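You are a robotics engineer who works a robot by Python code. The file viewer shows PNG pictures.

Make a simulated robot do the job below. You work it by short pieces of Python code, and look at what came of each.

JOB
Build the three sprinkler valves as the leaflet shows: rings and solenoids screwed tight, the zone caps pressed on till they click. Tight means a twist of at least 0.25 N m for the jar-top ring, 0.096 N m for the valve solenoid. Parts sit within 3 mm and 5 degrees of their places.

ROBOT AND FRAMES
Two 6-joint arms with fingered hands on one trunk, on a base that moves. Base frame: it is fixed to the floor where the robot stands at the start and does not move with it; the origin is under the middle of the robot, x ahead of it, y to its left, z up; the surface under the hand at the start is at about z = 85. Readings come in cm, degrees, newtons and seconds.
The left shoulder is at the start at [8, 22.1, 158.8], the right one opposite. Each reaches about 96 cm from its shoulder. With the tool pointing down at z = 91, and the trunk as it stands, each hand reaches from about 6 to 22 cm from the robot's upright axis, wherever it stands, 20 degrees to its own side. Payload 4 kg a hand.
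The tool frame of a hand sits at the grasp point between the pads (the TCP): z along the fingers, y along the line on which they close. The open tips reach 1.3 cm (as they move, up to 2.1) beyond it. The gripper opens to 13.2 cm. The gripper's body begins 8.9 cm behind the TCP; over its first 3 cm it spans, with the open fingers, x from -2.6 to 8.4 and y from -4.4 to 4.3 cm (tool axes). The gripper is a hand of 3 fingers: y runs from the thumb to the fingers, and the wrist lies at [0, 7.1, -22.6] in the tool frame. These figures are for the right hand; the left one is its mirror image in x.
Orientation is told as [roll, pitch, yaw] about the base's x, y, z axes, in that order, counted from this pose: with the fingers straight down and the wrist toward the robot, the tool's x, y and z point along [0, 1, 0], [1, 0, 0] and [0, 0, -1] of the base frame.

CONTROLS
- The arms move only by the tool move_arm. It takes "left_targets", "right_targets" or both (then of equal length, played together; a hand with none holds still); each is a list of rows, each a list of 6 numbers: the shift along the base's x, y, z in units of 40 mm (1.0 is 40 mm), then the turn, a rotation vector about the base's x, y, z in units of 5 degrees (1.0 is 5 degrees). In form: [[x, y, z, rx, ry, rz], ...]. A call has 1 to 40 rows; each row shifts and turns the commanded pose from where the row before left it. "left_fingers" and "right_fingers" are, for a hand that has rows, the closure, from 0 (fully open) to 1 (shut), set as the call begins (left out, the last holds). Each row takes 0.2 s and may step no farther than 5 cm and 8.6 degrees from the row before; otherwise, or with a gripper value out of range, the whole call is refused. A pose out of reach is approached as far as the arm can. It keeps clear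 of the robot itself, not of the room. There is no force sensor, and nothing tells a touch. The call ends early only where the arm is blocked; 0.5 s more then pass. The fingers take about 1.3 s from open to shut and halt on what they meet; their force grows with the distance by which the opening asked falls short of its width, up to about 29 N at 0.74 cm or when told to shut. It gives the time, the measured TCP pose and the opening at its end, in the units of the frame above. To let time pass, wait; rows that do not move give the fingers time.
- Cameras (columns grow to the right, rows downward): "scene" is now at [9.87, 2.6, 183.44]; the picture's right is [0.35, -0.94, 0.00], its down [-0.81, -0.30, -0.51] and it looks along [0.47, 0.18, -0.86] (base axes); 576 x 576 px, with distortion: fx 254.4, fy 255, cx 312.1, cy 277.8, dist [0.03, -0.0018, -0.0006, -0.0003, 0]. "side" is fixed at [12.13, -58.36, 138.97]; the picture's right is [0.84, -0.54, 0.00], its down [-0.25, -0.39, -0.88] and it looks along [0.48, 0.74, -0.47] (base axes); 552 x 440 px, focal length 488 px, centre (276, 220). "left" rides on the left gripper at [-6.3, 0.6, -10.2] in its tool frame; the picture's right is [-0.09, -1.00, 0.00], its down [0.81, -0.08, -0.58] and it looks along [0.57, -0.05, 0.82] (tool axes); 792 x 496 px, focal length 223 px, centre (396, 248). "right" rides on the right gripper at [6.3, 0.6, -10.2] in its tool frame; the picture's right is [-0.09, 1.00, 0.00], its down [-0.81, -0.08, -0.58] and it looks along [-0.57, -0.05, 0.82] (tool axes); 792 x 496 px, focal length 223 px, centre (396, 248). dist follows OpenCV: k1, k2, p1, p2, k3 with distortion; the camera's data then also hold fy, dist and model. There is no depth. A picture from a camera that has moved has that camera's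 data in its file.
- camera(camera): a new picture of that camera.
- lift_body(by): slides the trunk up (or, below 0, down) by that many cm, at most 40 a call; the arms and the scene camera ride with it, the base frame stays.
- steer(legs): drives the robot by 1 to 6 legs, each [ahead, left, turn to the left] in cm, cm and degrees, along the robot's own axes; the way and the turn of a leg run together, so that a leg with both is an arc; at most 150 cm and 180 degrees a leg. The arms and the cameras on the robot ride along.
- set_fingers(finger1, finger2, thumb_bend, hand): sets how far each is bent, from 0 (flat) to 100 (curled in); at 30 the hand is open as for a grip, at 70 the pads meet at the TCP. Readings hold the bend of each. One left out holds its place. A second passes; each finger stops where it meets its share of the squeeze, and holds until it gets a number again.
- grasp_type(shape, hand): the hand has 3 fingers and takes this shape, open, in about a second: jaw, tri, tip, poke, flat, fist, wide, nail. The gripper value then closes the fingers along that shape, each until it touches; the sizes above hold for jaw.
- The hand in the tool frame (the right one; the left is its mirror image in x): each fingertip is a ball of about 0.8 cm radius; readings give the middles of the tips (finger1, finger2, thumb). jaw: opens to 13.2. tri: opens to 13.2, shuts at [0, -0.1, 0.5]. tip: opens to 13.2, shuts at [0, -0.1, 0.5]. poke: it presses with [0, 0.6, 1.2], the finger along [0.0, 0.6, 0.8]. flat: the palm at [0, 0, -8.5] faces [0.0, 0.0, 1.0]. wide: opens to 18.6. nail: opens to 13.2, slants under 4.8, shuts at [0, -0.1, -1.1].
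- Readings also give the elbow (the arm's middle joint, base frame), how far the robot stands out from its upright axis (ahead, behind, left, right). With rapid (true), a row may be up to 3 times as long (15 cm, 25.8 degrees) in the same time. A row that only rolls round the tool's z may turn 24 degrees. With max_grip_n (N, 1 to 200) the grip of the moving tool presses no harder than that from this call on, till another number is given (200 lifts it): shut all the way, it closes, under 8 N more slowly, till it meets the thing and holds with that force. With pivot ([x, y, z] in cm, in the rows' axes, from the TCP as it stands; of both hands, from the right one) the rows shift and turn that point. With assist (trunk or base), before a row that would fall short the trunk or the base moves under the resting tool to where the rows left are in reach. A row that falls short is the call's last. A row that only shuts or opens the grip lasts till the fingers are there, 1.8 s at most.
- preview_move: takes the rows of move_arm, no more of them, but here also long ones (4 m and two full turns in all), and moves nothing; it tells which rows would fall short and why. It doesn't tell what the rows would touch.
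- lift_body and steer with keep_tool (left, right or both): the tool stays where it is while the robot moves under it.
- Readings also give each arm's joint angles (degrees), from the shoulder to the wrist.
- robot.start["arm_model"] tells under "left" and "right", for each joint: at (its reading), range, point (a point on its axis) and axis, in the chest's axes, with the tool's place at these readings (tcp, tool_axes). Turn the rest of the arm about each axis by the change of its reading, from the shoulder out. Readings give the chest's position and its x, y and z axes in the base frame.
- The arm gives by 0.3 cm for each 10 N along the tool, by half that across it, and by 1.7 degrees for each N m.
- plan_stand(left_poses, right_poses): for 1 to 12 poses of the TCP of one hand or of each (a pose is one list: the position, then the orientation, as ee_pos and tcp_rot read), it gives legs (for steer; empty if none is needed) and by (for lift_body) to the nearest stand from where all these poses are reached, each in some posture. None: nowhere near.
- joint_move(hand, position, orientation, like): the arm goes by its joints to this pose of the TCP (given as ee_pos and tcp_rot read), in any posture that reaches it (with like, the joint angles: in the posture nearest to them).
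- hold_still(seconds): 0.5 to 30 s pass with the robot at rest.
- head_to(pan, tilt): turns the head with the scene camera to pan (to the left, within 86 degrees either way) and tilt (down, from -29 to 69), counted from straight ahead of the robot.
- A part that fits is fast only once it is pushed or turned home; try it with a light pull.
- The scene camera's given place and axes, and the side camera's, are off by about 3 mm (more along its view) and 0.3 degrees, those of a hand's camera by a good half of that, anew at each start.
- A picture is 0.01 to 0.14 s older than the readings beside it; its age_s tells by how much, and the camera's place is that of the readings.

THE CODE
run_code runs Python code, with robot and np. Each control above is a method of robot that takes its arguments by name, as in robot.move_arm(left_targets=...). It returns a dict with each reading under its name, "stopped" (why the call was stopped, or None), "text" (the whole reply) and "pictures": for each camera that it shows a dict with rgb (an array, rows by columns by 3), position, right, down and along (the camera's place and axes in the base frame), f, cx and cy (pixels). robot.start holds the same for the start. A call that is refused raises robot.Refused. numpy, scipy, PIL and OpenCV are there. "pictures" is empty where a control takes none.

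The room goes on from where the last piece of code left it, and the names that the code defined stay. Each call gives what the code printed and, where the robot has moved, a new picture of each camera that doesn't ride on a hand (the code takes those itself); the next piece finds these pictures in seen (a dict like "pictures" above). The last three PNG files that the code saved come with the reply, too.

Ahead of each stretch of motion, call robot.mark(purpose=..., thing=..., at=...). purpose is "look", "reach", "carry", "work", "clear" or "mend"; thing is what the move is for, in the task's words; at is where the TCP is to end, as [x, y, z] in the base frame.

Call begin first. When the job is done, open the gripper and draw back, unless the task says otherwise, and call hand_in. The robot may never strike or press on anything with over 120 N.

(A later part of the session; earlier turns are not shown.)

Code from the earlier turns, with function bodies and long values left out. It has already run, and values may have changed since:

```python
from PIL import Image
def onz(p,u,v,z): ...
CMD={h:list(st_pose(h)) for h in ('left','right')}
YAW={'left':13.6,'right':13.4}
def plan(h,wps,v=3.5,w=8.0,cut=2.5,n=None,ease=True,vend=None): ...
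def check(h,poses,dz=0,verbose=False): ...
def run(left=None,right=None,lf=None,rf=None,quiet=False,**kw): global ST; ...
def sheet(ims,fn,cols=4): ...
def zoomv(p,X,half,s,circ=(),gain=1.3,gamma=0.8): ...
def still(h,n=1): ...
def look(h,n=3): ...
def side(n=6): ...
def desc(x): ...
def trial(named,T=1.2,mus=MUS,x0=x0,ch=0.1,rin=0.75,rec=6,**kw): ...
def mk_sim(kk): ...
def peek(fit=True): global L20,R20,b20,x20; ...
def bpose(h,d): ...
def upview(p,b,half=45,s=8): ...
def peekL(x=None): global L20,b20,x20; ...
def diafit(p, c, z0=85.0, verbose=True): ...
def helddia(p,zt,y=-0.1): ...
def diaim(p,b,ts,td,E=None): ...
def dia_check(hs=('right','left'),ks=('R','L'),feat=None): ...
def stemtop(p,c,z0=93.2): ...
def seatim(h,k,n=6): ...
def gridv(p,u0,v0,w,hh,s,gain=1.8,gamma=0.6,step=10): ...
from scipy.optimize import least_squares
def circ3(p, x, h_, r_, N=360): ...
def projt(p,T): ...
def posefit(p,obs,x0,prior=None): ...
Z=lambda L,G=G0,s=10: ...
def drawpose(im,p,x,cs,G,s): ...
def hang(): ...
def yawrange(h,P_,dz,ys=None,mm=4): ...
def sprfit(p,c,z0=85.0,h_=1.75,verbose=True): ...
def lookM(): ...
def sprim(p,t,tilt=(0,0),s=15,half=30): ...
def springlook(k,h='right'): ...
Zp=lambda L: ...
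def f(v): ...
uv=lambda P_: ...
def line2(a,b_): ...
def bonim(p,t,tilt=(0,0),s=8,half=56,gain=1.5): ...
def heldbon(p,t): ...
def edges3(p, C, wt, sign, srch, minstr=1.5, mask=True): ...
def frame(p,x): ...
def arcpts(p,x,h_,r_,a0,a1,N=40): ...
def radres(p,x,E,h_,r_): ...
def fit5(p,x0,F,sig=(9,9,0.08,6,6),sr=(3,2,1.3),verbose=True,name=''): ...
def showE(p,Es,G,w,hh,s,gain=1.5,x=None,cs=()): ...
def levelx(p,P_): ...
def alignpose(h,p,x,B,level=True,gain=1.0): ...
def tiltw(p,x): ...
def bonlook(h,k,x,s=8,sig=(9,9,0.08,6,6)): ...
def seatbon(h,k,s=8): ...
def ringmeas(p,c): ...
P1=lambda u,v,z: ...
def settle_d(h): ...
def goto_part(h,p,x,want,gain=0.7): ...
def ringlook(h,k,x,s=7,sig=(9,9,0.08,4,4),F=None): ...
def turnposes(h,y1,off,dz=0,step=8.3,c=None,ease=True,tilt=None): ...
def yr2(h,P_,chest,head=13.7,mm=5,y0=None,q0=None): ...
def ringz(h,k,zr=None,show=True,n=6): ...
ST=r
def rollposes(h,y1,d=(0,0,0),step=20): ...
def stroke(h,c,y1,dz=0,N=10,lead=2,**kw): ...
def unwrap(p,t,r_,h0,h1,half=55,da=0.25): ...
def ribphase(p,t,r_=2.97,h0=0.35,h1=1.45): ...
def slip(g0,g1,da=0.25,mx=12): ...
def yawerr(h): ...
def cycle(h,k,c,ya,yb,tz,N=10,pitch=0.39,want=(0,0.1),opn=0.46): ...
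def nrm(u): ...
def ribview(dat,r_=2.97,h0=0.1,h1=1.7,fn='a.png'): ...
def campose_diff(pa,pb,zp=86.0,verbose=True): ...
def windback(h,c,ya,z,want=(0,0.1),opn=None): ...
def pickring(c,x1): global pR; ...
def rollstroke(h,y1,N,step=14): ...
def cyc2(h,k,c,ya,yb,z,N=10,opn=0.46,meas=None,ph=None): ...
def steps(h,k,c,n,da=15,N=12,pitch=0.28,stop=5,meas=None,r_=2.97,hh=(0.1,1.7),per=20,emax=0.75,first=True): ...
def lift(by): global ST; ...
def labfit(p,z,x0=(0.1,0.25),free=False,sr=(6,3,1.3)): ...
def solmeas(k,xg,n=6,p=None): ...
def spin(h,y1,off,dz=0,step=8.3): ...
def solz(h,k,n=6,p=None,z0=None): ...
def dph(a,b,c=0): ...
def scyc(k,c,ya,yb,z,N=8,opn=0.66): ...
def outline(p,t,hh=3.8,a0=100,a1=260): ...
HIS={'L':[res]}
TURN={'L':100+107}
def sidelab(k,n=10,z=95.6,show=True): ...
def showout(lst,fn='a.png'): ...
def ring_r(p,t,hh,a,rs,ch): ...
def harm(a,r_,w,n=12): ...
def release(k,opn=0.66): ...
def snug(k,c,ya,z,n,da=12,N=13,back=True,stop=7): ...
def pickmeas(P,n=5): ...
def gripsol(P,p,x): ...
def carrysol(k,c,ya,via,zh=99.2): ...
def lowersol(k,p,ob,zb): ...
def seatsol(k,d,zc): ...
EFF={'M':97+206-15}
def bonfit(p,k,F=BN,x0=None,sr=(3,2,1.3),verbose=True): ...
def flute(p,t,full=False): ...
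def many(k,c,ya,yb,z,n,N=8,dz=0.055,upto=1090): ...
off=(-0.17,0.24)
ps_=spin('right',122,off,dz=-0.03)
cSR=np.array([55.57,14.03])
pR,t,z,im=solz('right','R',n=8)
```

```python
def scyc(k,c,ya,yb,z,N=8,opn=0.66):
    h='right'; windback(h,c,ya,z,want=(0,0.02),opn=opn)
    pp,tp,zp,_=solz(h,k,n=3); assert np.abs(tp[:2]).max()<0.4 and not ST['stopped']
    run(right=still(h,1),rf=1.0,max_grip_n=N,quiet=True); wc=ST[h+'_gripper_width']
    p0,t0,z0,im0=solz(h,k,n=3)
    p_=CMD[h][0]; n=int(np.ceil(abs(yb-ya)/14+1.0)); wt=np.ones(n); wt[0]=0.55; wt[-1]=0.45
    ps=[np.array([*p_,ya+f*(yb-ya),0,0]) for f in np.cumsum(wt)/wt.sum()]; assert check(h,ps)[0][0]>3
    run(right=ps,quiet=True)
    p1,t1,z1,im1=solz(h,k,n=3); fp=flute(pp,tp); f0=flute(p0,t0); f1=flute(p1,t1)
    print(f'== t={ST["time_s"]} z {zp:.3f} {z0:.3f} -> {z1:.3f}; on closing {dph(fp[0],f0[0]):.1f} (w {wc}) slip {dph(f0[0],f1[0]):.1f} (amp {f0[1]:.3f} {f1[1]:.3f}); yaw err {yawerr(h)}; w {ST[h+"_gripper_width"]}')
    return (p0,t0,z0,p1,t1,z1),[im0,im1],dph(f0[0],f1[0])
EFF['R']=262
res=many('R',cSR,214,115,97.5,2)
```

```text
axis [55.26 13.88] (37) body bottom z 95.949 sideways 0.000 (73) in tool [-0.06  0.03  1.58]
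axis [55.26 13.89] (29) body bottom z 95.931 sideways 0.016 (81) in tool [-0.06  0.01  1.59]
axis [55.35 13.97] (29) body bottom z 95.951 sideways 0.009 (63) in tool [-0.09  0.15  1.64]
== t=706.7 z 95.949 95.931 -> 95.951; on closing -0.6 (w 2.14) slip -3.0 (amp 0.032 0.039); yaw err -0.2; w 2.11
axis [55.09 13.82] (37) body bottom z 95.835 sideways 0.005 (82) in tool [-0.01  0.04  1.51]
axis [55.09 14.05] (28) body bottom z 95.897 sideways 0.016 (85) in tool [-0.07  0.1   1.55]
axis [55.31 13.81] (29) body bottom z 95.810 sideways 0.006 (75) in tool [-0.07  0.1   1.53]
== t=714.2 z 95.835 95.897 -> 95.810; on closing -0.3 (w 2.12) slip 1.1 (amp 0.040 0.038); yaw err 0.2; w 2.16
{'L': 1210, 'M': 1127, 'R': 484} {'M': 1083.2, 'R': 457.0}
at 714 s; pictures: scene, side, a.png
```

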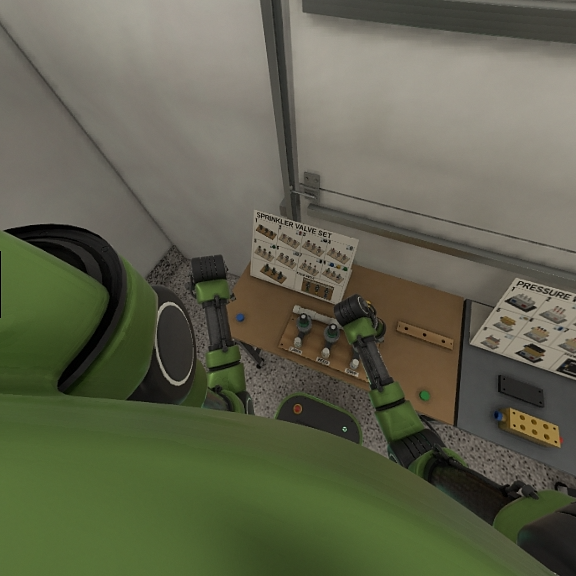

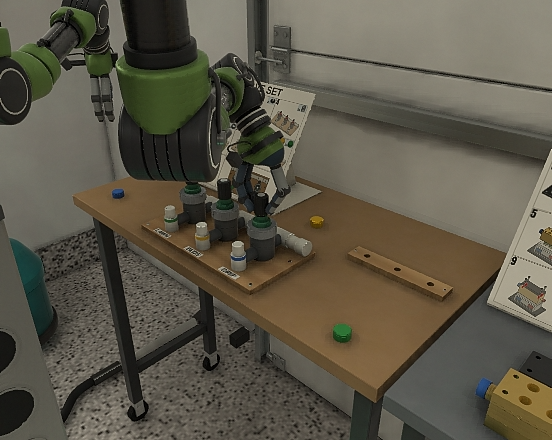

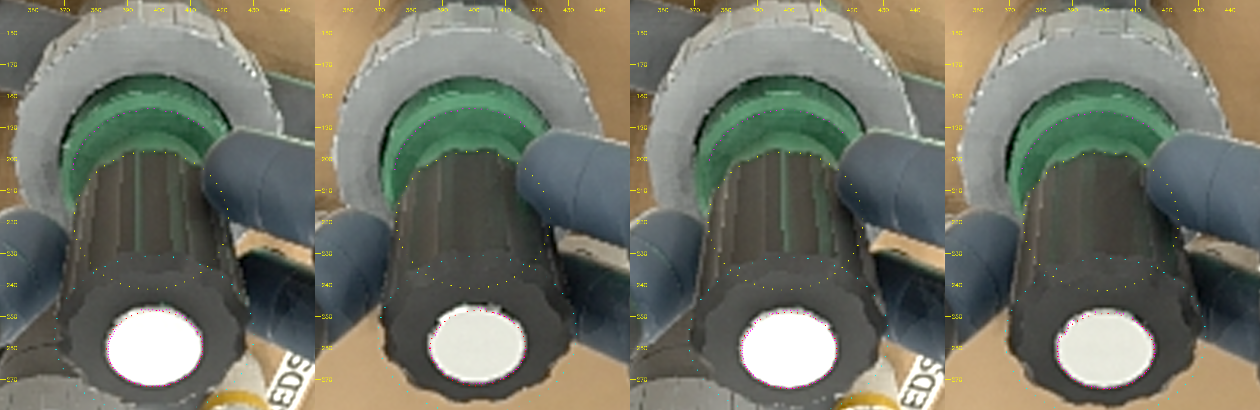

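```python
res=many('R',cSR,214,115,97.42,6,dz=0.05)
```

```text
axis [55.2  13.96] (37) body bottom z 95.857 sideways -0.002 (80) in tool [0.05 0.15 1.66]
axis [55.22 13.97] (31) body bottom z 95.851 sideways -0.009 (67) in tool [0.04 0.15 1.63]
axis [55.17 13.97] (31) body bottom z 95.770 sideways -0.018 (70) in tool [0.01 0.14 1.71]
== t=721.7 z 95.857 95.851 -> 95.770; on closing -0.5 (w 2.19) slip -0.3 (amp 0.032 0.037); yaw err 0.2; w 2.2
axis [55.07 13.87] (37) body bottom z 95.792 sideways -0.003 (83) in tool [-0.08  0.03  1.76]
axis [55.09 13.89] (29) body bottom z 95.797 sideways 0.012 (76) in tool [-0.1  -0.03  1.73]
axis [55.21 13.93] (29) body bottom z 95.683 sideways 0.008 (87) in tool [-0.03  0.08  1.72]
== t=728.5 z 95.792 95.797 -> 95.683; on closing 0.3 (w 2.27) slip -2.5 (amp 0.035 0.039); yaw err 0.1; w 2.29
axis [55.19 13.85] (37) body bottom z 95.616 sideways -0.013 (79) in tool [0.03 0.11 1.69]
axis [55.2  13.86] (30) body bottom z 95.679 sideways 0.014 (80) in tool [0.02 0.09 1.57]
axis [55.15 13.94] (29) body bottom z 95.625 sideways 0.016 (80) in tool [-0.05  0.08  1.7 ]
== t=735.6 z 95.616 95.679 -> 95.625; on closing 0.4 (w 2.47) slip -1.5 (amp 0.039 0.040); yaw err 0.1; w 2.28
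axis [55.27 13.82] (37) body bottom z 95.743 sideways 0.012 (74) in tool [-0.03  0.03  1.6 ]
axis [55.28 13.82] (30) body bottom z 95.725 sideways 0.020 (76) in tool [-0.04 -0.02  1.6 ]
axis [55.12 13.91] (29) body bottom z 95.554 sideways 0.017 (78) in tool [-0.02 -0.    1.61]
== t=742.5 z 95.743 95.725 -> 95.554; on closing 3.5 (w 2.11) slip -2.8 (amp 0.041 0.040); yaw err 0.0; w 2.12
axis [55.13 13.97] (37) body bottom z 95.621 sideways -0.004 (73) in tool [0.   0.01 1.56]
axis [55.14 13.98] (30) body bottom z 95.514 sideways -0.014 (64) in tool [ 0.01 -0.01  1.62]
axis [55.29 13.94] (30) body bottom z 95.534 sideways 0.019 (76) in tool [-0.03  0.03  1.66]
== t=749.6 z 95.621 95.514 -> 95.534; on closing 0.5 (w 2.27) slip -2.8 (amp 0.033 0.036); yaw err 0.1; w 2.2
axis [55.1  13.83] (37) body bottom z 95.486 sideways -0.000 (84) in tool [0.03 0.06 1.69]
axis [55.2  13.91] (30) body bottom z 95.573 sideways 0.011 (74) in tool [-0.    0.05  1.65]
axis [55.22 13.76] (29) body bottom z 95.480 sideways 0.014 (82) in tool [-0.    0.07  1.69]
== t=756.5 z 95.486 95.573 -> 95.480; on closing 0.1 (w 2.4) slip -1.2 (amp 0.064 0.041); yaw err 0.1; w 2.36
{'L': 1210, 'M': 1127, 'R': 1078} {'M': 1083.2, 'R': 1039.9}
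at 757 s; pictures: scene, side, a.png
```

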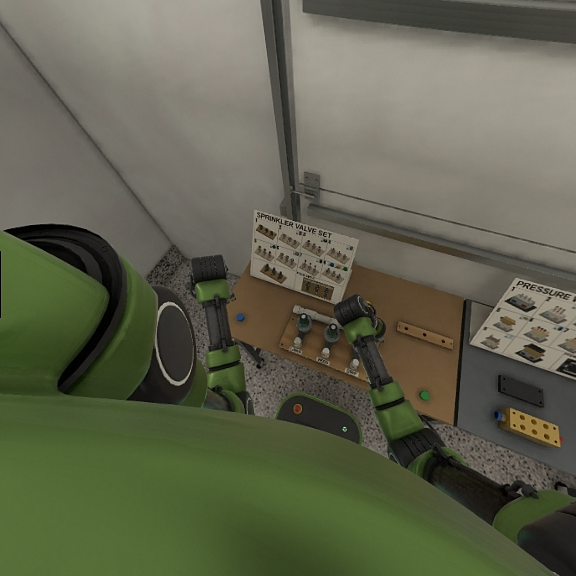

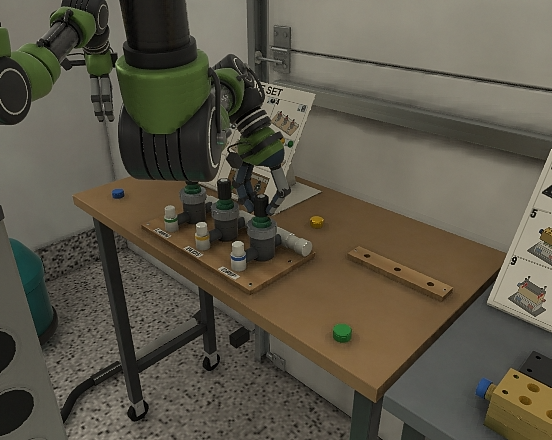

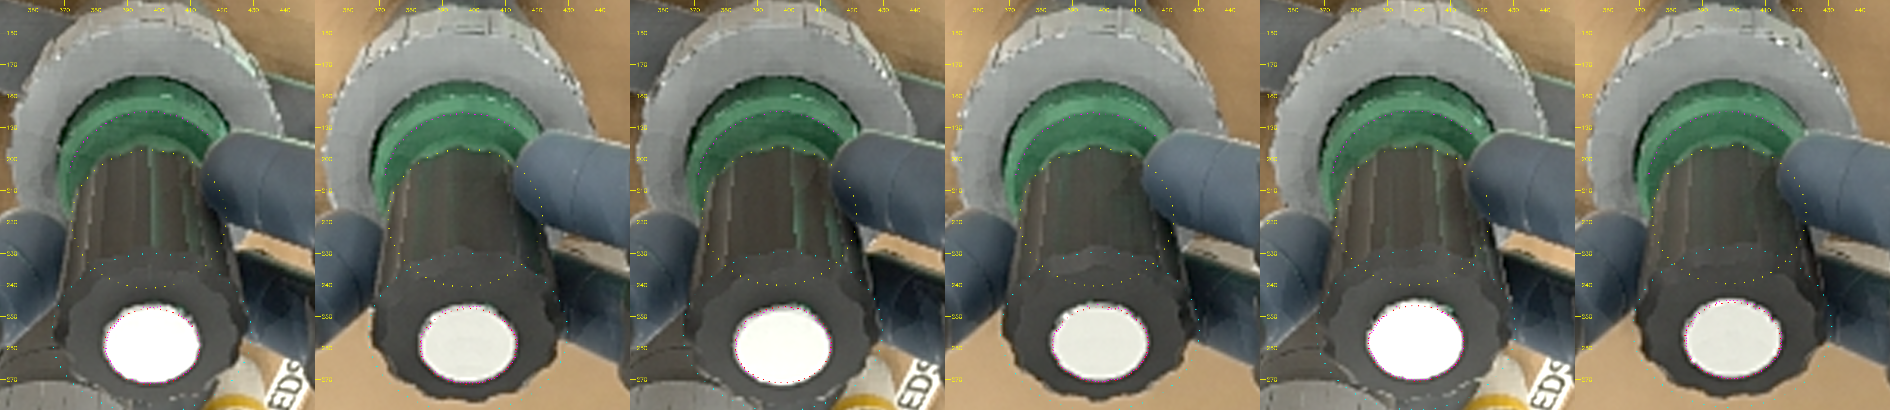

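```python
def snug(k,c,ya,z,n,da=12,N=13,back=True):
    h='right'
    if back:
        windback(h,c,ya,z,want=(0,0.04),opn=0.66); run(right=still(h,1),rf=1.0,max_grip_n=N,quiet=True)
    p0,t0,z0,im0=solz(h,k,n=4); f=flute(p0,t0)[0]; lag=0
    for i in range(n):
        y0=YAW[h]; p_=CMD[h][0]
        ps=[np.array([*p_,y0-da*fr,0,0]) for fr in (0.55,1.0)]; assert check(h,ps)[0][0]>3
        run(right=ps,quiet=True)
        p1,t1,z1,im1=solz(h,k,n=4); f1=flute(p1,t1)[0]; s_=dph(f,f1,-da/2); f=f1; lag+=s_
        print(f'-- yaw {YAW[h]:.0f} slip {s_:.1f} total lag {lag:.1f} yaw err {yawerr(h)} w {ST[h+"_gripper_width"]} tips {p1["tipsnow"]}')
        if lag<-18 and s_<-7: break
    sheet([im0,im1],'a.png',2); return p1,t1
p1,t1=snug('R',cSR,214,97.05,8)
```

```text
axis [55.13 13.87] (28) body bottom z 95.423 sideways -0.003 (82) in tool [ 0.02 -0.    1.56]
axis [55.23 13.94] (28) body bottom z 95.524 sideways 0.017 (77) in tool [-0.04 -0.01  1.59]
-- yaw 202 slip 0.2 total lag 0.2 yaw err 0.4 w 2.35 tips [[1.18, 1.58, 0.57], [-1.19, 1.63, 0.52], [-0.02, -2.16, 0.36]]
axis [55.04 13.95] (28) body bottom z 95.471 sideways 0.018 (76) in tool [-0.06  0.01  1.58]
-- yaw 190 slip -3.1 total lag -2.9 yaw err 0.2 w 2.34 tips [[1.18, 1.58, 0.57], [-1.19, 1.63, 0.52], [-0.02, -2.16, 0.36]]
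axis [55.06 13.96] (27) body bottom z 95.465 sideways -0.000 (79) in tool [-0.13  0.05  1.59]
-- yaw 178 slip -6.1 total lag -9.0 yaw err 0.3 w 2.31 tips [[1.22, 1.52, 0.47], [-1.2, 1.74, 0.55], [0.04, -2.01, 0.31]]
axis [55.25 13.82] (27) body bottom z 95.498 sideways 0.029 (81) in tool [-0.16  0.02  1.62]
-- yaw 166 slip -1.8 total lag -10.8 yaw err 0.6 w 2.31 tips [[1.22, 1.52, 0.47], [-1.2, 1.74, 0.55], [-0.01, -2.11, 0.33]]
axis [55.12 14.08] (25) body bottom z 95.457 sideways 0.004 (84) in tool [-0.33  0.    1.6 ]
-- yaw 154 slip -10.5 total lag -21.3 yaw err 0.6 w 2.3 tips [[1.19, 1.37, 0.38], [-1.17, 1.82, 0.55], [-0.01, -2.11, 0.33]]
at 766 s; pictures: scene, side, a.png
```

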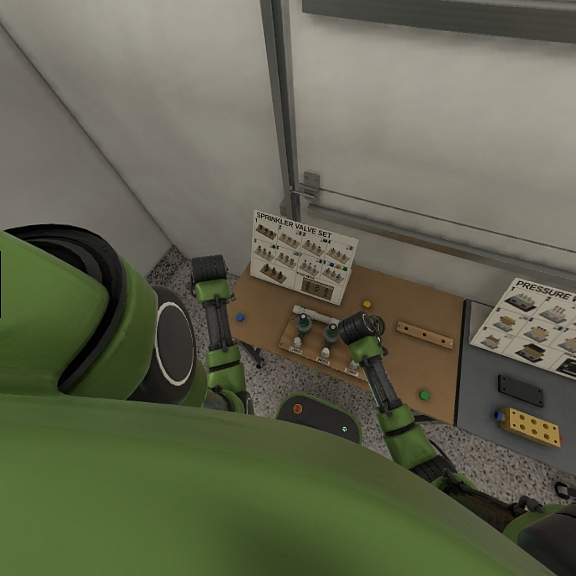

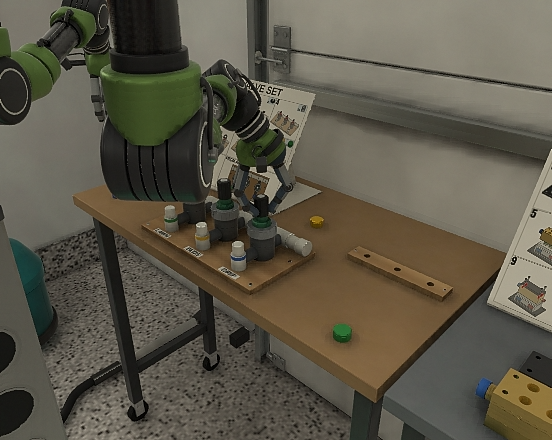

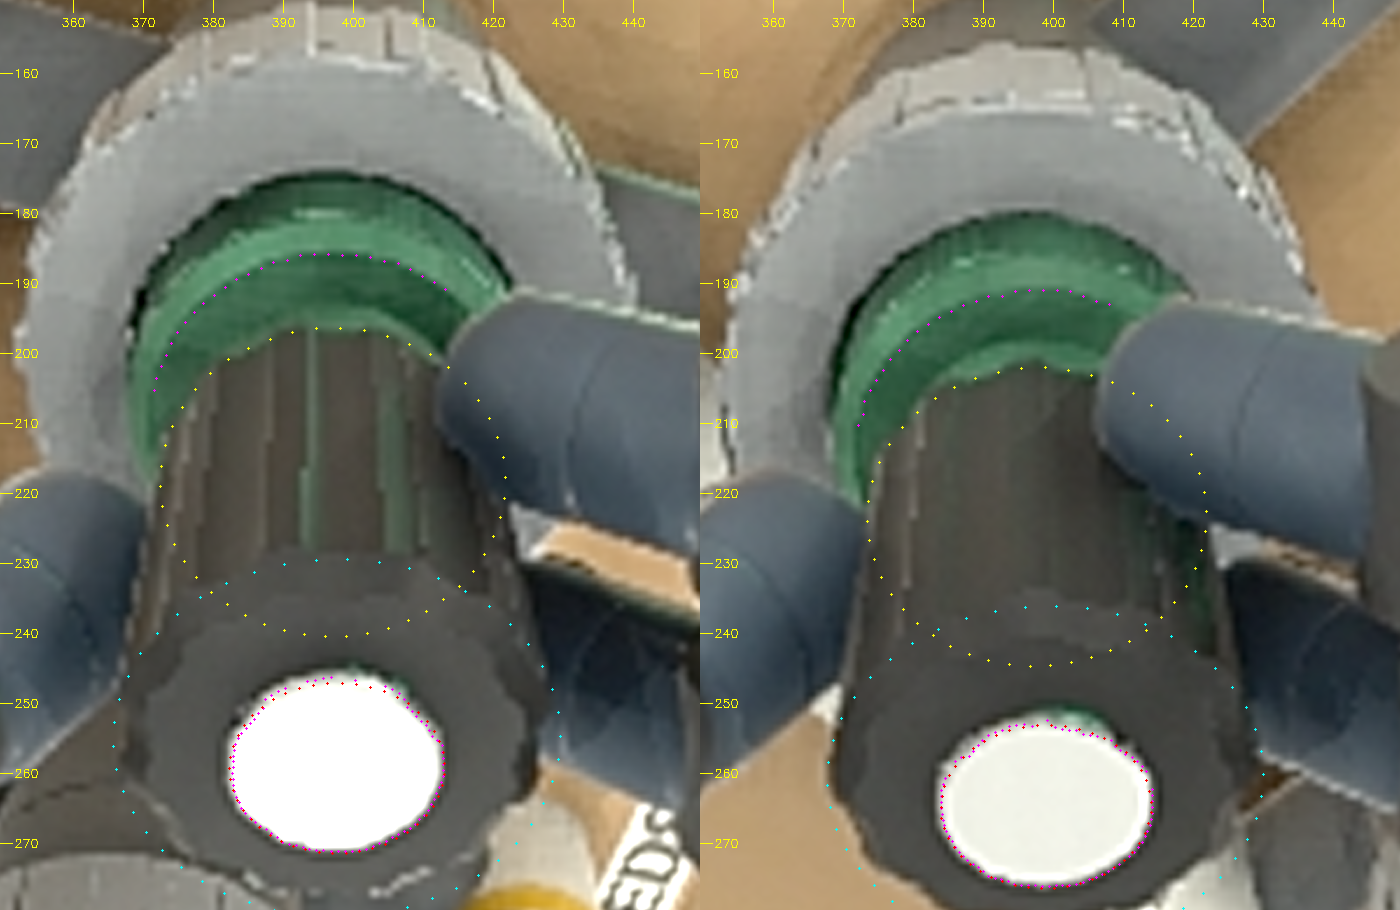

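```python
robot.mark(purpose='clear',thing='valve solenoid',at=[55.3,13.9,102.5])
tq=release('R',opn=0.62)
RIS={'R':np.array([49.02,12.41]),'M':np.array([46.48,23.13]),'L':np.array([44.05,33.9])}
pL=look('left',10); pR=look('right',10); ps=side(20)
Image.fromarray(np.vstack([gridv(pL,0,0,792,496,2,gain=1.3,gamma=0.8,step=50),gridv(pR,0,0,792,496,2,gain=1.3,gamma=0.8,step=50)])).save('a.png')
sheet([zoomv(ps,[*RIS['R'],89.5],26,14,gain=1.2),zoomv(ps,[54.3,-12.6,86],26,14,gain=1.4)],'b.png',2)
```

```text
hand turned [ 0.05  0.01 -0.26] moved [0.14 0.2  0.11] 400 pts, med res 0.026
axis [55.16 13.96] (37) body bottom z 95.468 sideways -0.001 (85) in tool [-0.08  0.05  1.69]
axis [55.12 14.08] (25) body bottom z 95.458 sideways 0.002 (84) in tool [-0.33  0.    1.6 ]
   torque about 0.15 Nm; flutes (2.0, 0.04) -> (1.1, 0.04)
at 767 s; pictures: scene, side, a.png, b.png
```

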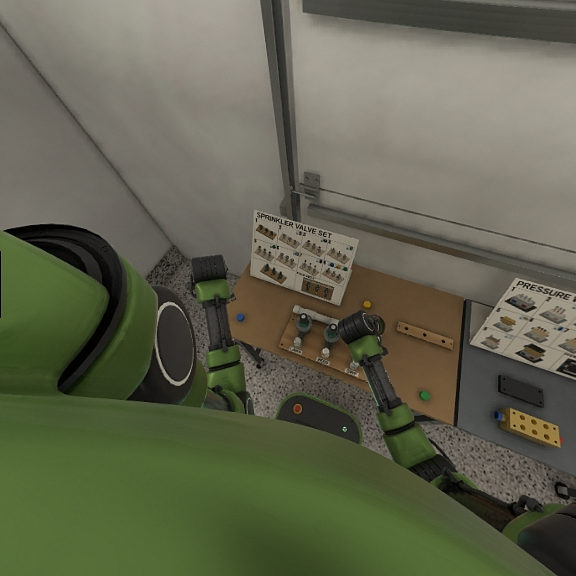

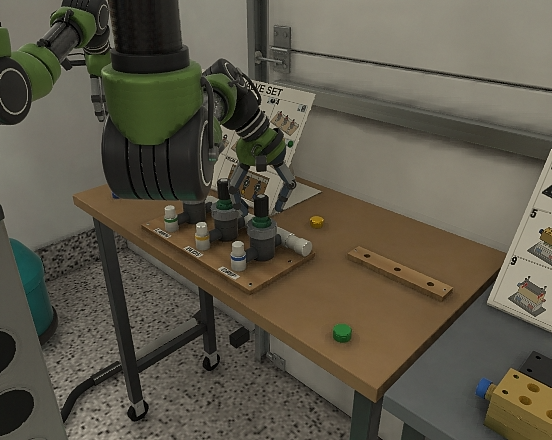

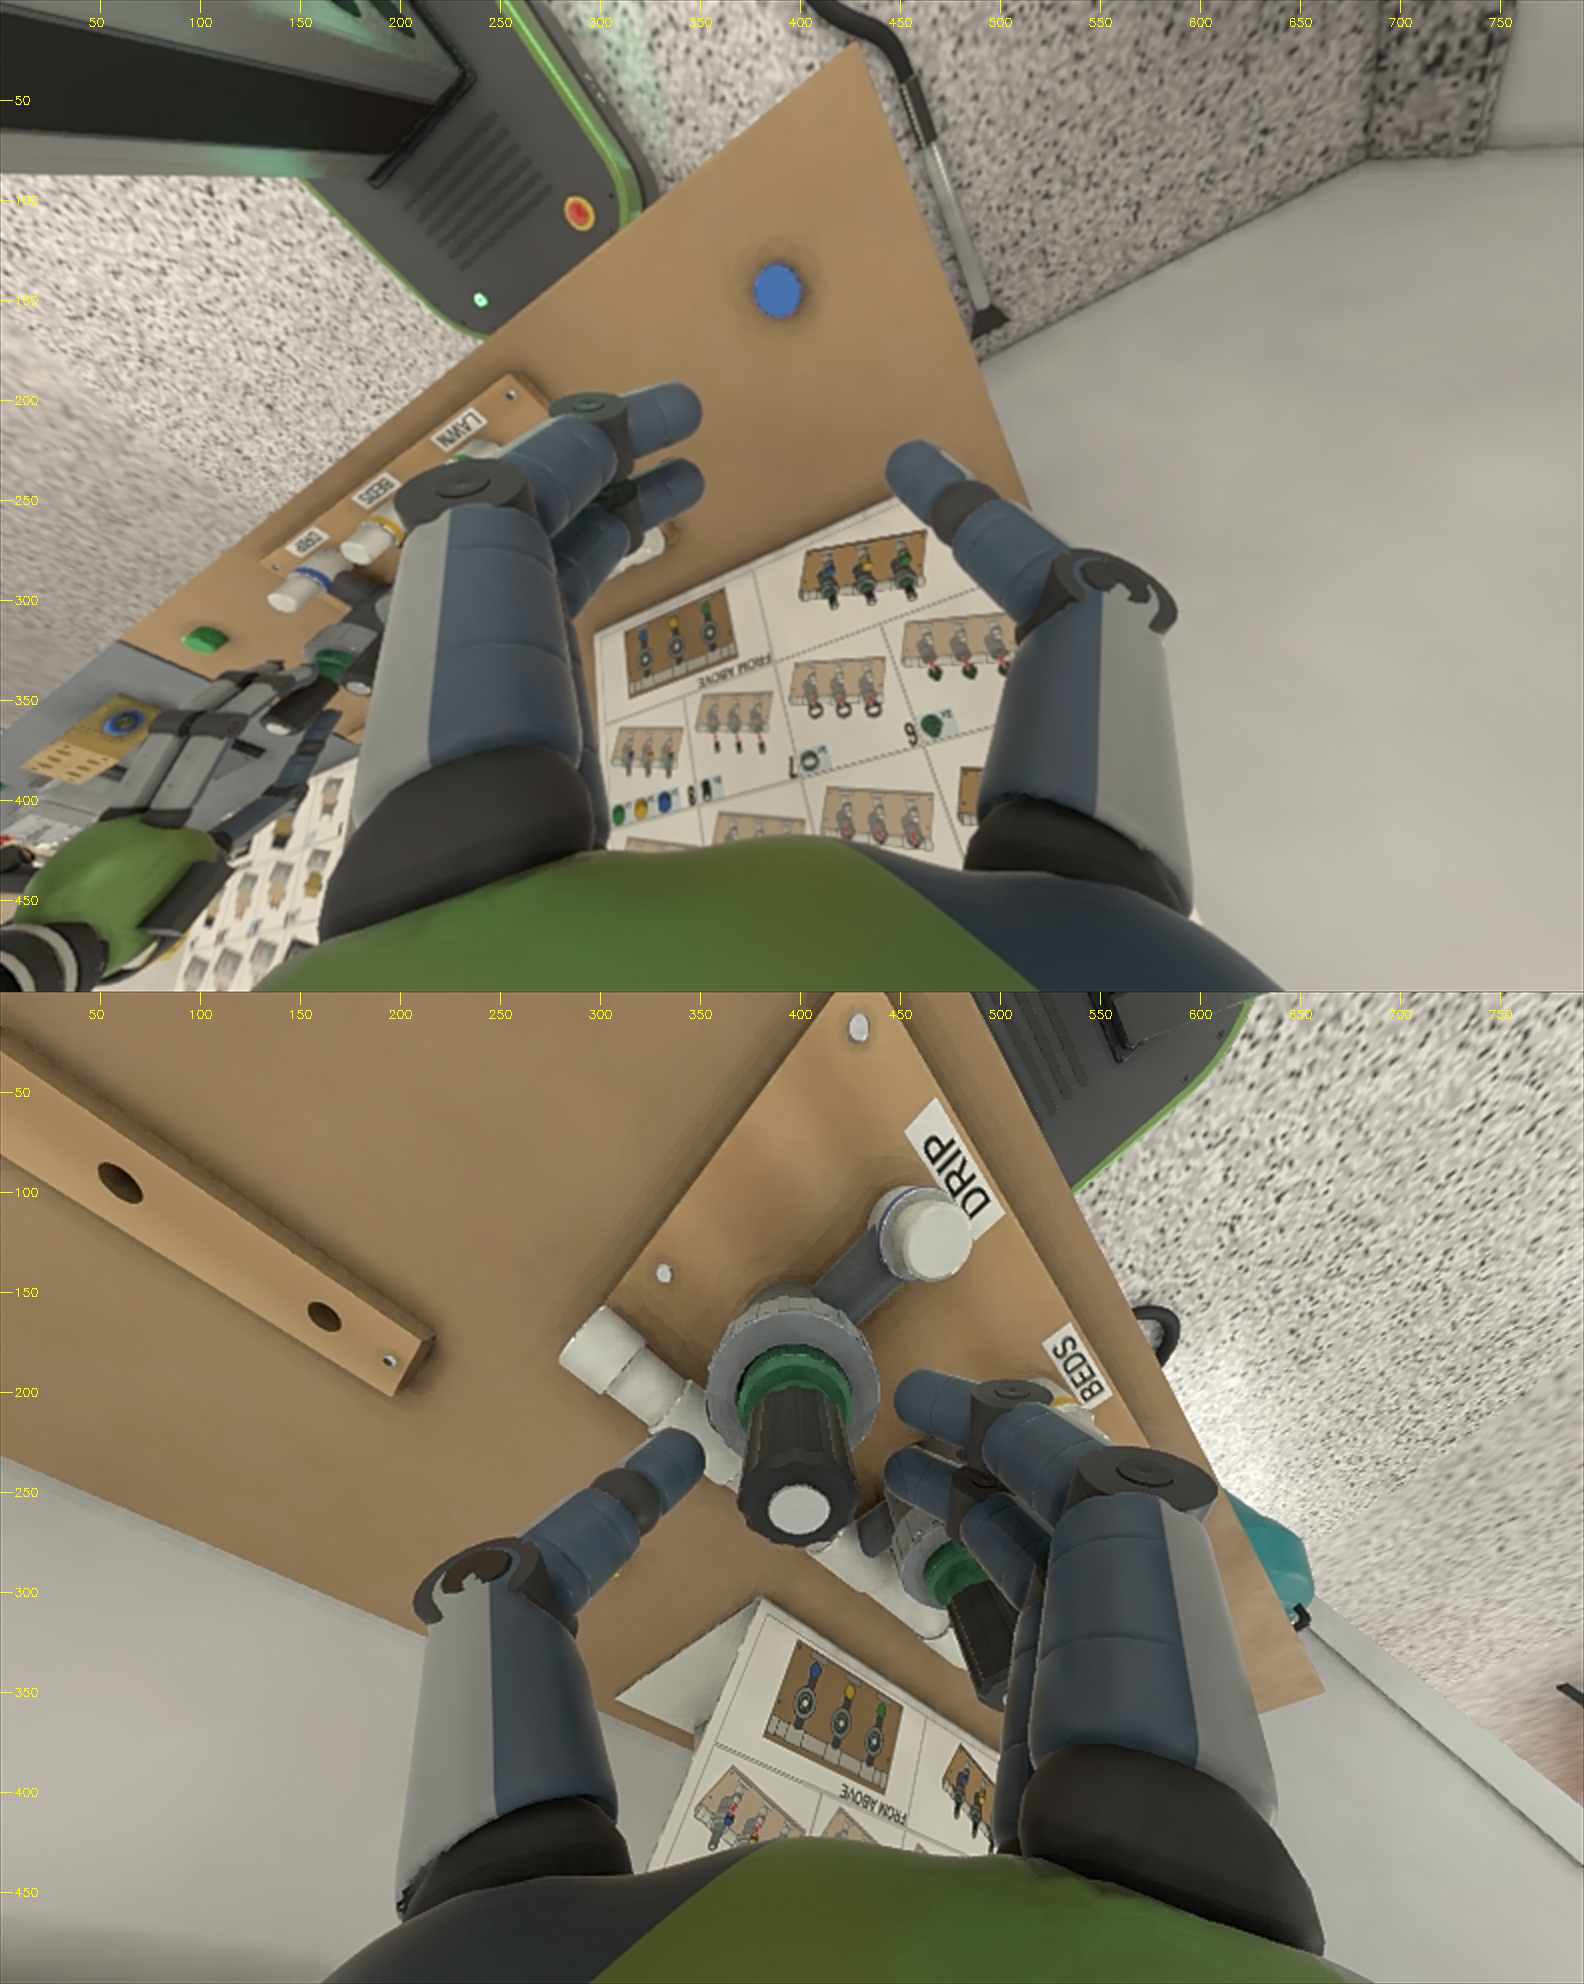

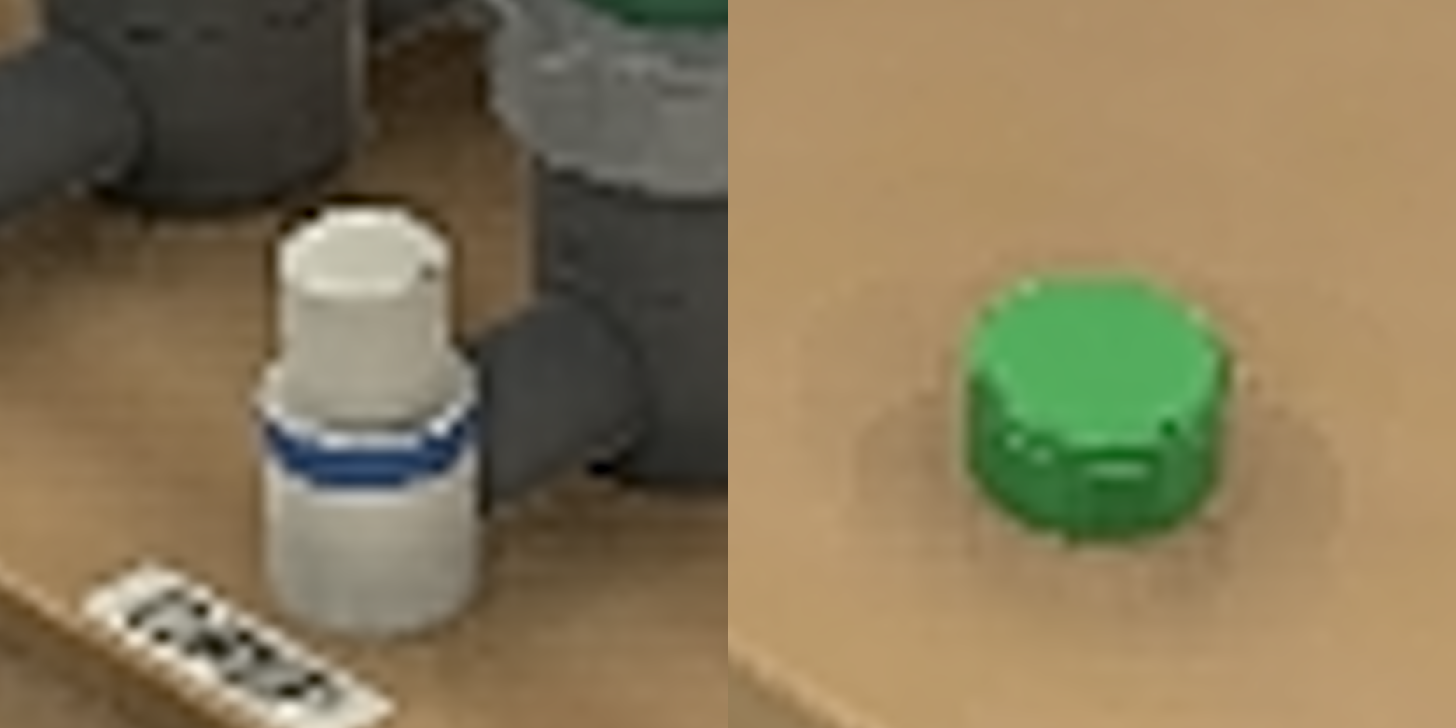

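```python
print(yawerr('right'))
for k in 'LM': print(k,yr2('right',[*RIS[k],91.6],ST['chest position']),yr2('right',[*RIS[k],96],ST['chest position']))
print('R left',yr2('left',[*RIS['R'],91.6],ST['chest position']),yr2('left',[*RIS['R'],96],ST['chest position']))
CAP={'y':np.array([73.41,19.7]),'g':np.array([54.3,-12.6]),'b':np.array([39.7,59.7])}
print('y',yr2('right',[*CAP['y'],86.4],ST['chest position']),'g',yr2('right',[*CAP['g'],86.4],ST['chest position']),'b',yr2('left',[*CAP['b'],86.4],ST['chest position']))
print(onz(pL,389,145.5,86.5))
c0=CMD['right'][0]; Py=CAP['y']+[0.4,0.05]; yp=140
wps=[(c0[0],c0[1],103.2,YAW['right']),(c0[0]+5,c0[1]+1.5,103,150),(Py[0]-1.5,Py[1]-0.5,95,yp),(*Py,91.5,yp),(*Py,88.4,yp)]
ps_=plan('right',wps,v=3.6,w=7.5,cut=1.6); print(np.array(ps_)[:,:4].round(1),check('right',ps_))
```

```text
0.3
L ([240, 88], 46.8) ([240, 128], 46.8)
M ([231, 119], 37.8) ([231, 131], 37.8)
R left ([-202, -90], 36.7) ([-202, -102], 36.7)
y ([207, 155], 53.7) g ([168, 36], 25.5) b ([-121, 19], 34.4)
[39.56 59.77 86.5 ]
[[ 55.6  14.1  98.9 154. ]
 [ 55.7  14.1 102.2 153.9]
 [ 58.4  14.9 103.1 151.8]
 [ 61.5  15.8 102.4 149.3]
 [ 64.1  16.7 100.6 147. ]
 [ 66.8  17.5  98.8 144.7]
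 [ 69.4  18.3  97.  142.5]
 [ 72.   19.1  95.1 140.4]
 [ 73.5  19.6  92.2 140. ]
 [ 73.8  19.8  89.6 140. ]
 [ 73.8  19.8  88.4 140. ]] ((np.float64(9.3), 10, array([-28.,  35.,  27., -45., -64., -77.])), array([-28.,  35.,  27., -45., -64., -77.]))
at 767 s; pictures: none, as the robot has not moved
```

```python
yp=160
wps=[(c0[0],c0[1],103.2,YAW['right']),(c0[0]+5,c0[1]+1.5,103,156),(Py[0]-1.5,Py[1]-0.5,95,yp),(*Py,91.5,yp),(*Py,88.4,yp)]
ps_=plan('right',wps,v=3.6,w=7.5,cut=1.6); w_=check('right',ps_+[np.array([*Py,86.3,yp,0,0])]); print(w_); assert w_[0][0]>4
robot.mark(purpose='reach',thing='yellow zone cap',at=[73.5,19.7,86.4])
run(right=ps_+ps_[-1:]*2)
pR=look('right',8); x0=levelx(pR,[*CAP['y'],85.0])
CC=[(0,1.55,(255,255,0)),(1.5,1.55,(255,0,0))]
Image.fromarray(showE(pR,[],(340,150),120,110,9,x=x0,cs=CC,gain=1.2)).save('a.png')
```

```text
((np.float64(12.0), 11, array([-27.,  31.,  30., -47., -50., -92.])), array([-27.,  31.,  30., -47., -50., -92.]))
t=769.4 right at [73.77 19.37 88.32] rot [0.2, -0.3, 160.2] err [-0.04 -0.38 -0.08] [-0.09  0.35  0.2 ] w=4.98 q=[-26.4, 24.6, 0.0, 45.8, -42.0, -55.7, -100.4] chest z 158.64
at 769 s; pictures: scene, side, a.png
```

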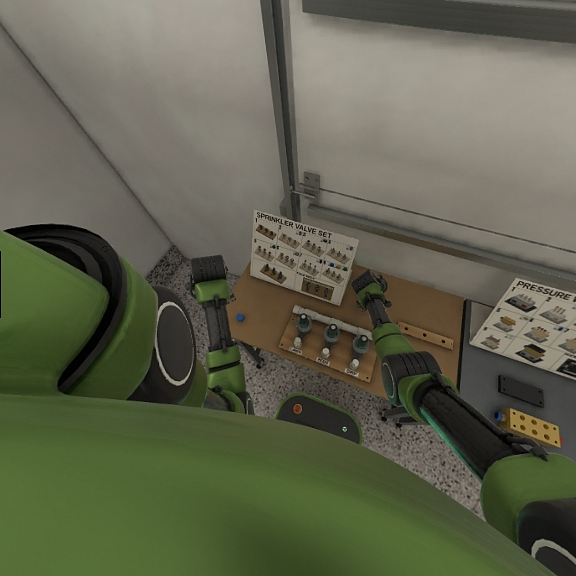

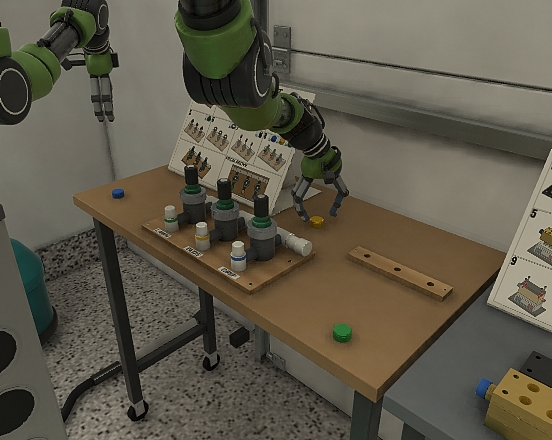

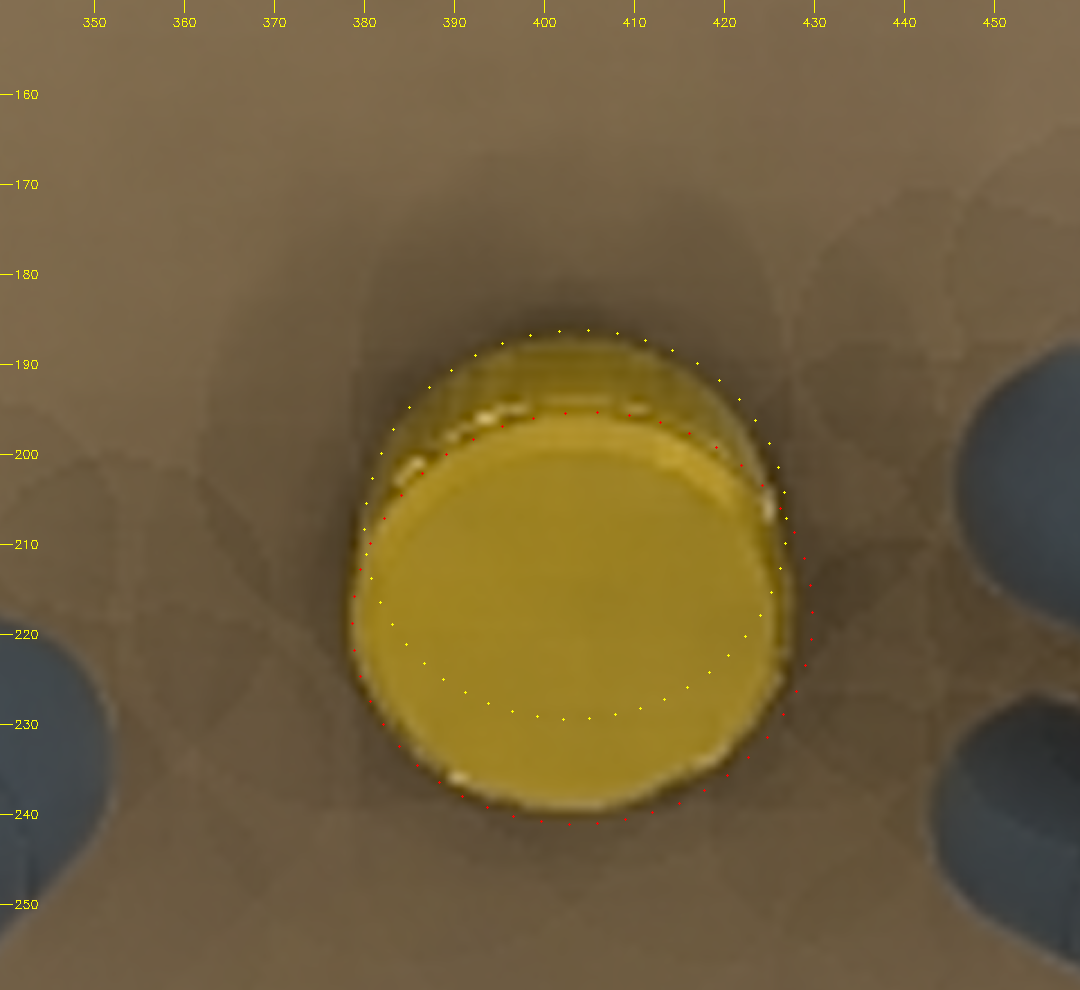

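```python
CH={'y':(1,1,-2),'g':(-1,2,-1),'b':(-1,-0.5,1.5)}
def capfree(p,x0,ch):
    x=np.array(x0,float); r_=1.52; hf=1.35
    for s_ in (4,2,1.3):
        En=edges3(p,arcpts(p,x,0,r_,-70,70,36),ch,-1,s_,0.8); Ef=edges3(p,arcpts(p,x,hf,r_,90,270,46),ch,-1,s_,0.8)
        f=lambda v:np.r_[radres(p,np.r_[v[:2],x[2:]],En,0,v[2]),radres(p,np.r_[v[:2],x[2:]],Ef,v[3],v[2])]/0.025
        v=least_squares(f,[x[0],x[1],r_,hf],loss='soft_l1').x; x[:2]=v[:2]; r_,hf=v[2:]
    print('centre',x.round(3),frame(p,x)[0].round(2),'r',round(r_,3),'far h',round(hf,3),len(En),len(Ef),np.abs(f(v)).mean()*0.025); return x,r_,hf,[En,Ef]
x1,rc,hf,Es=capfree(pR,x0,CH['y'])
Image.fromarray(showE(pR,Es,(360,170),90,90,11,x=x1,cs=[(0,rc,(255,255,0)),(hf,rc,(255,0,0)),(1.5,rc-0.2,(0,255,255))],gain=1.2)).save('a.png')
```

```text
centre [-0.21  0.38  3.42  0.1   0.12] [73.44 19.69 85.  ] r 1.469 far h 1.435 32 46 0.00977183884214724
at 769 s; pictures: a.png
```

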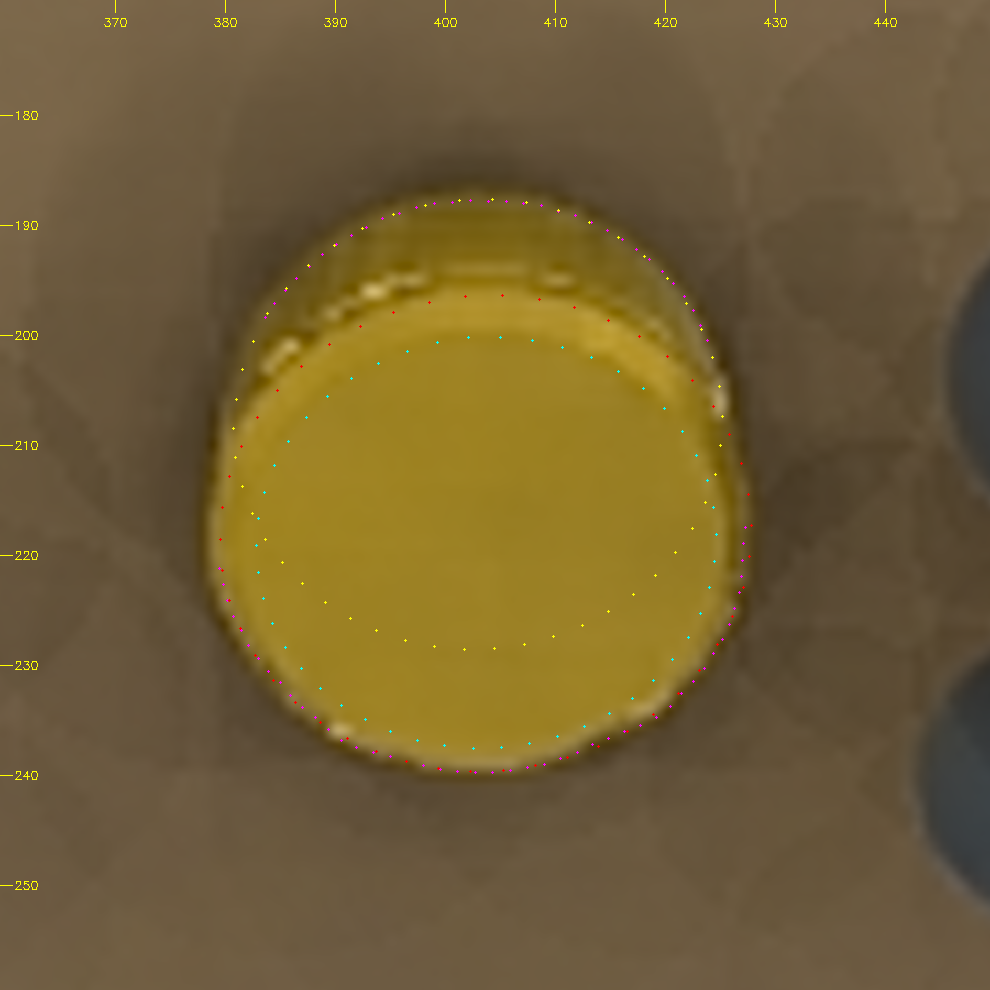

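```python
def CF(c): return [(0,1.47,-70,70,CH[c],-1,0.8),(1.435,1.47,90,270,CH[c],-1,0.8)]
CC=[(0,1.47,(255,255,0)),(1.435,1.47,(255,0,0))]
def captable(h,c,P,n=5,sr=(6,3,2,1.3)):
    p=look(h,n); x,E=fit5(p,levelx(p,[*P,85.0]),CF(c),sig=(9,9,0.01,.01,.01),sr=sr,name='cap'); print('  at',frame(p,x)[0].round(2),'tcp',p['tcp'].round(2))
    Image.fromarray(showE(p,E,(340,160),120,110,7,x=x,cs=CC,gain=1.3)).save('a.png'); return p,x
d=goto_part('right',pR,x1,(0,0.17,1.42),gain=0.5); print(d)
ps_=plan('right',[bpose('right',d)],v=0.9); run(right=ps_+ps_[-1:],rf=0.66)
pR,x1=captable('right','y',(73.44,19.69))
```

```text
[-0.03  0.13 -2.06]
t=770.6 right at [73.52 19.61 86.42] rot [0.2, -0.2, 160.2] err [-0.26 -0.27  0.08] [-0.12  0.26  0.2 ] w=4.48 q=[-26.8, 27.4, 0.0, 37.3, -44.9, -51.9, -95.3] chest z 158.65
cap pose [-0.061, 0.084, 1.512, 0.051, 0.204] [(35, 0.006), (45, 0.006)]
  at [73.43 19.71 85.  ] tcp [73.5  19.62 86.51]
at 771 s; pictures: scene, side, a.png
```

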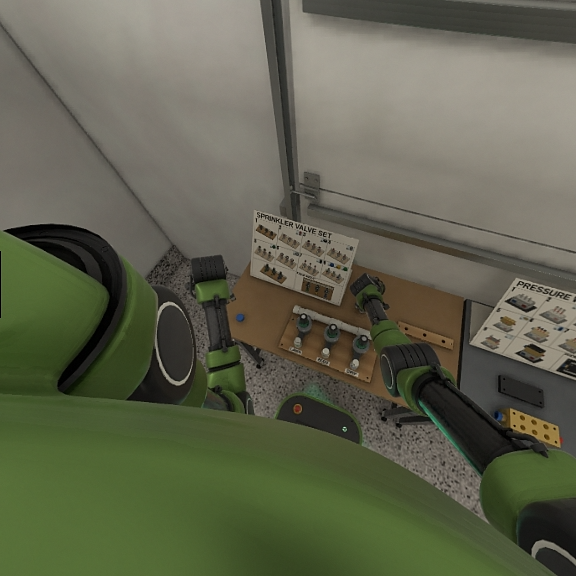

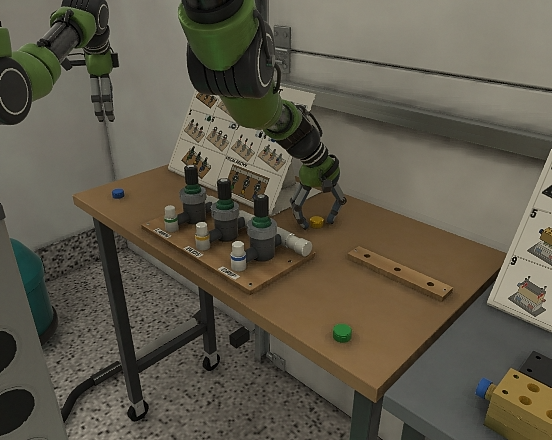

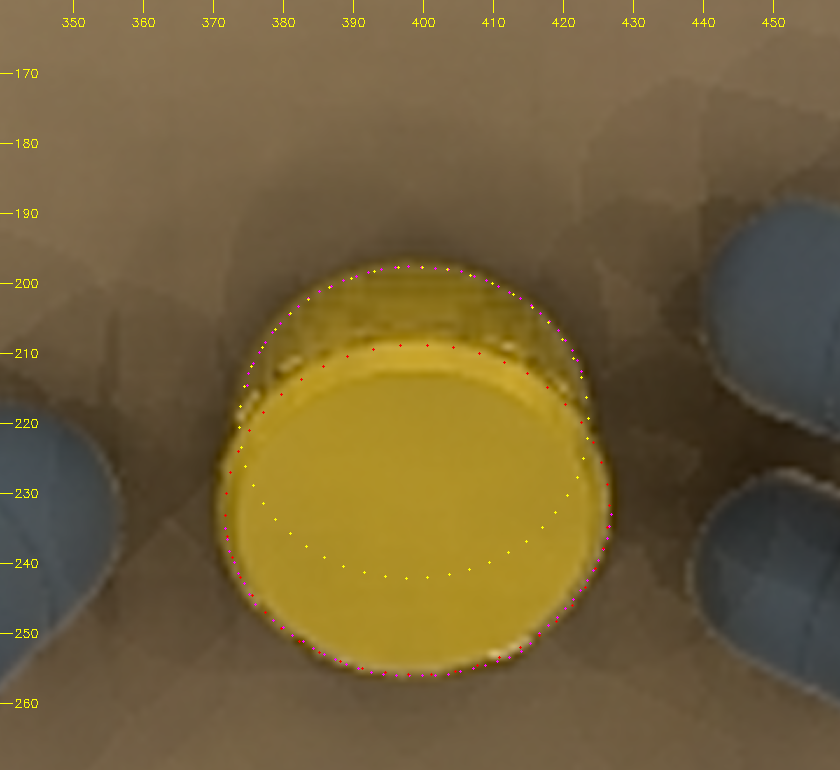

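```python
def capgrip(h,c,x,N=4):
    run(**{h:still(h,1),('rf' if h=='right' else 'lf'):1.0},max_grip_n=N)
    p=look(h,6); print(p['tipsnow']); x,E=fit5(p,x,CF(c),sig=(9,9,0.02,6,6),sr=(4,2,1.3),name='gripped'); print(tiltw(p,x))
    Image.fromarray(showE(p,E,(340,160),120,110,7,x=x,cs=CC,gain=1.3)).save('a.png'); return p,x
x1[2]=1.46
pR,x1=capgrip('right','y',x1)
```

```text
t=771.6 right at [73.53 19.61 86.44] rot [0.2, -0.2, 160.2] err [-0.25 -0.27  0.1 ] [-0.12  0.26  0.2 ] w=2.21 q=[-26.8, 27.4, 0.0, 37.3, -44.9, -52.0, -95.3] chest z 158.64
[[1.17, 1.95, 0.67], [-1.19, 2.02, 0.5], [0.07, -2.12, 0.44]]
gripped pose [-0.048, 0.151, 1.46, 2.022, 3.18] [(27, -0.001), (28, 0.001)]
[-3.5 -0.9]
at 772 s; pictures: scene, side, a.png
```

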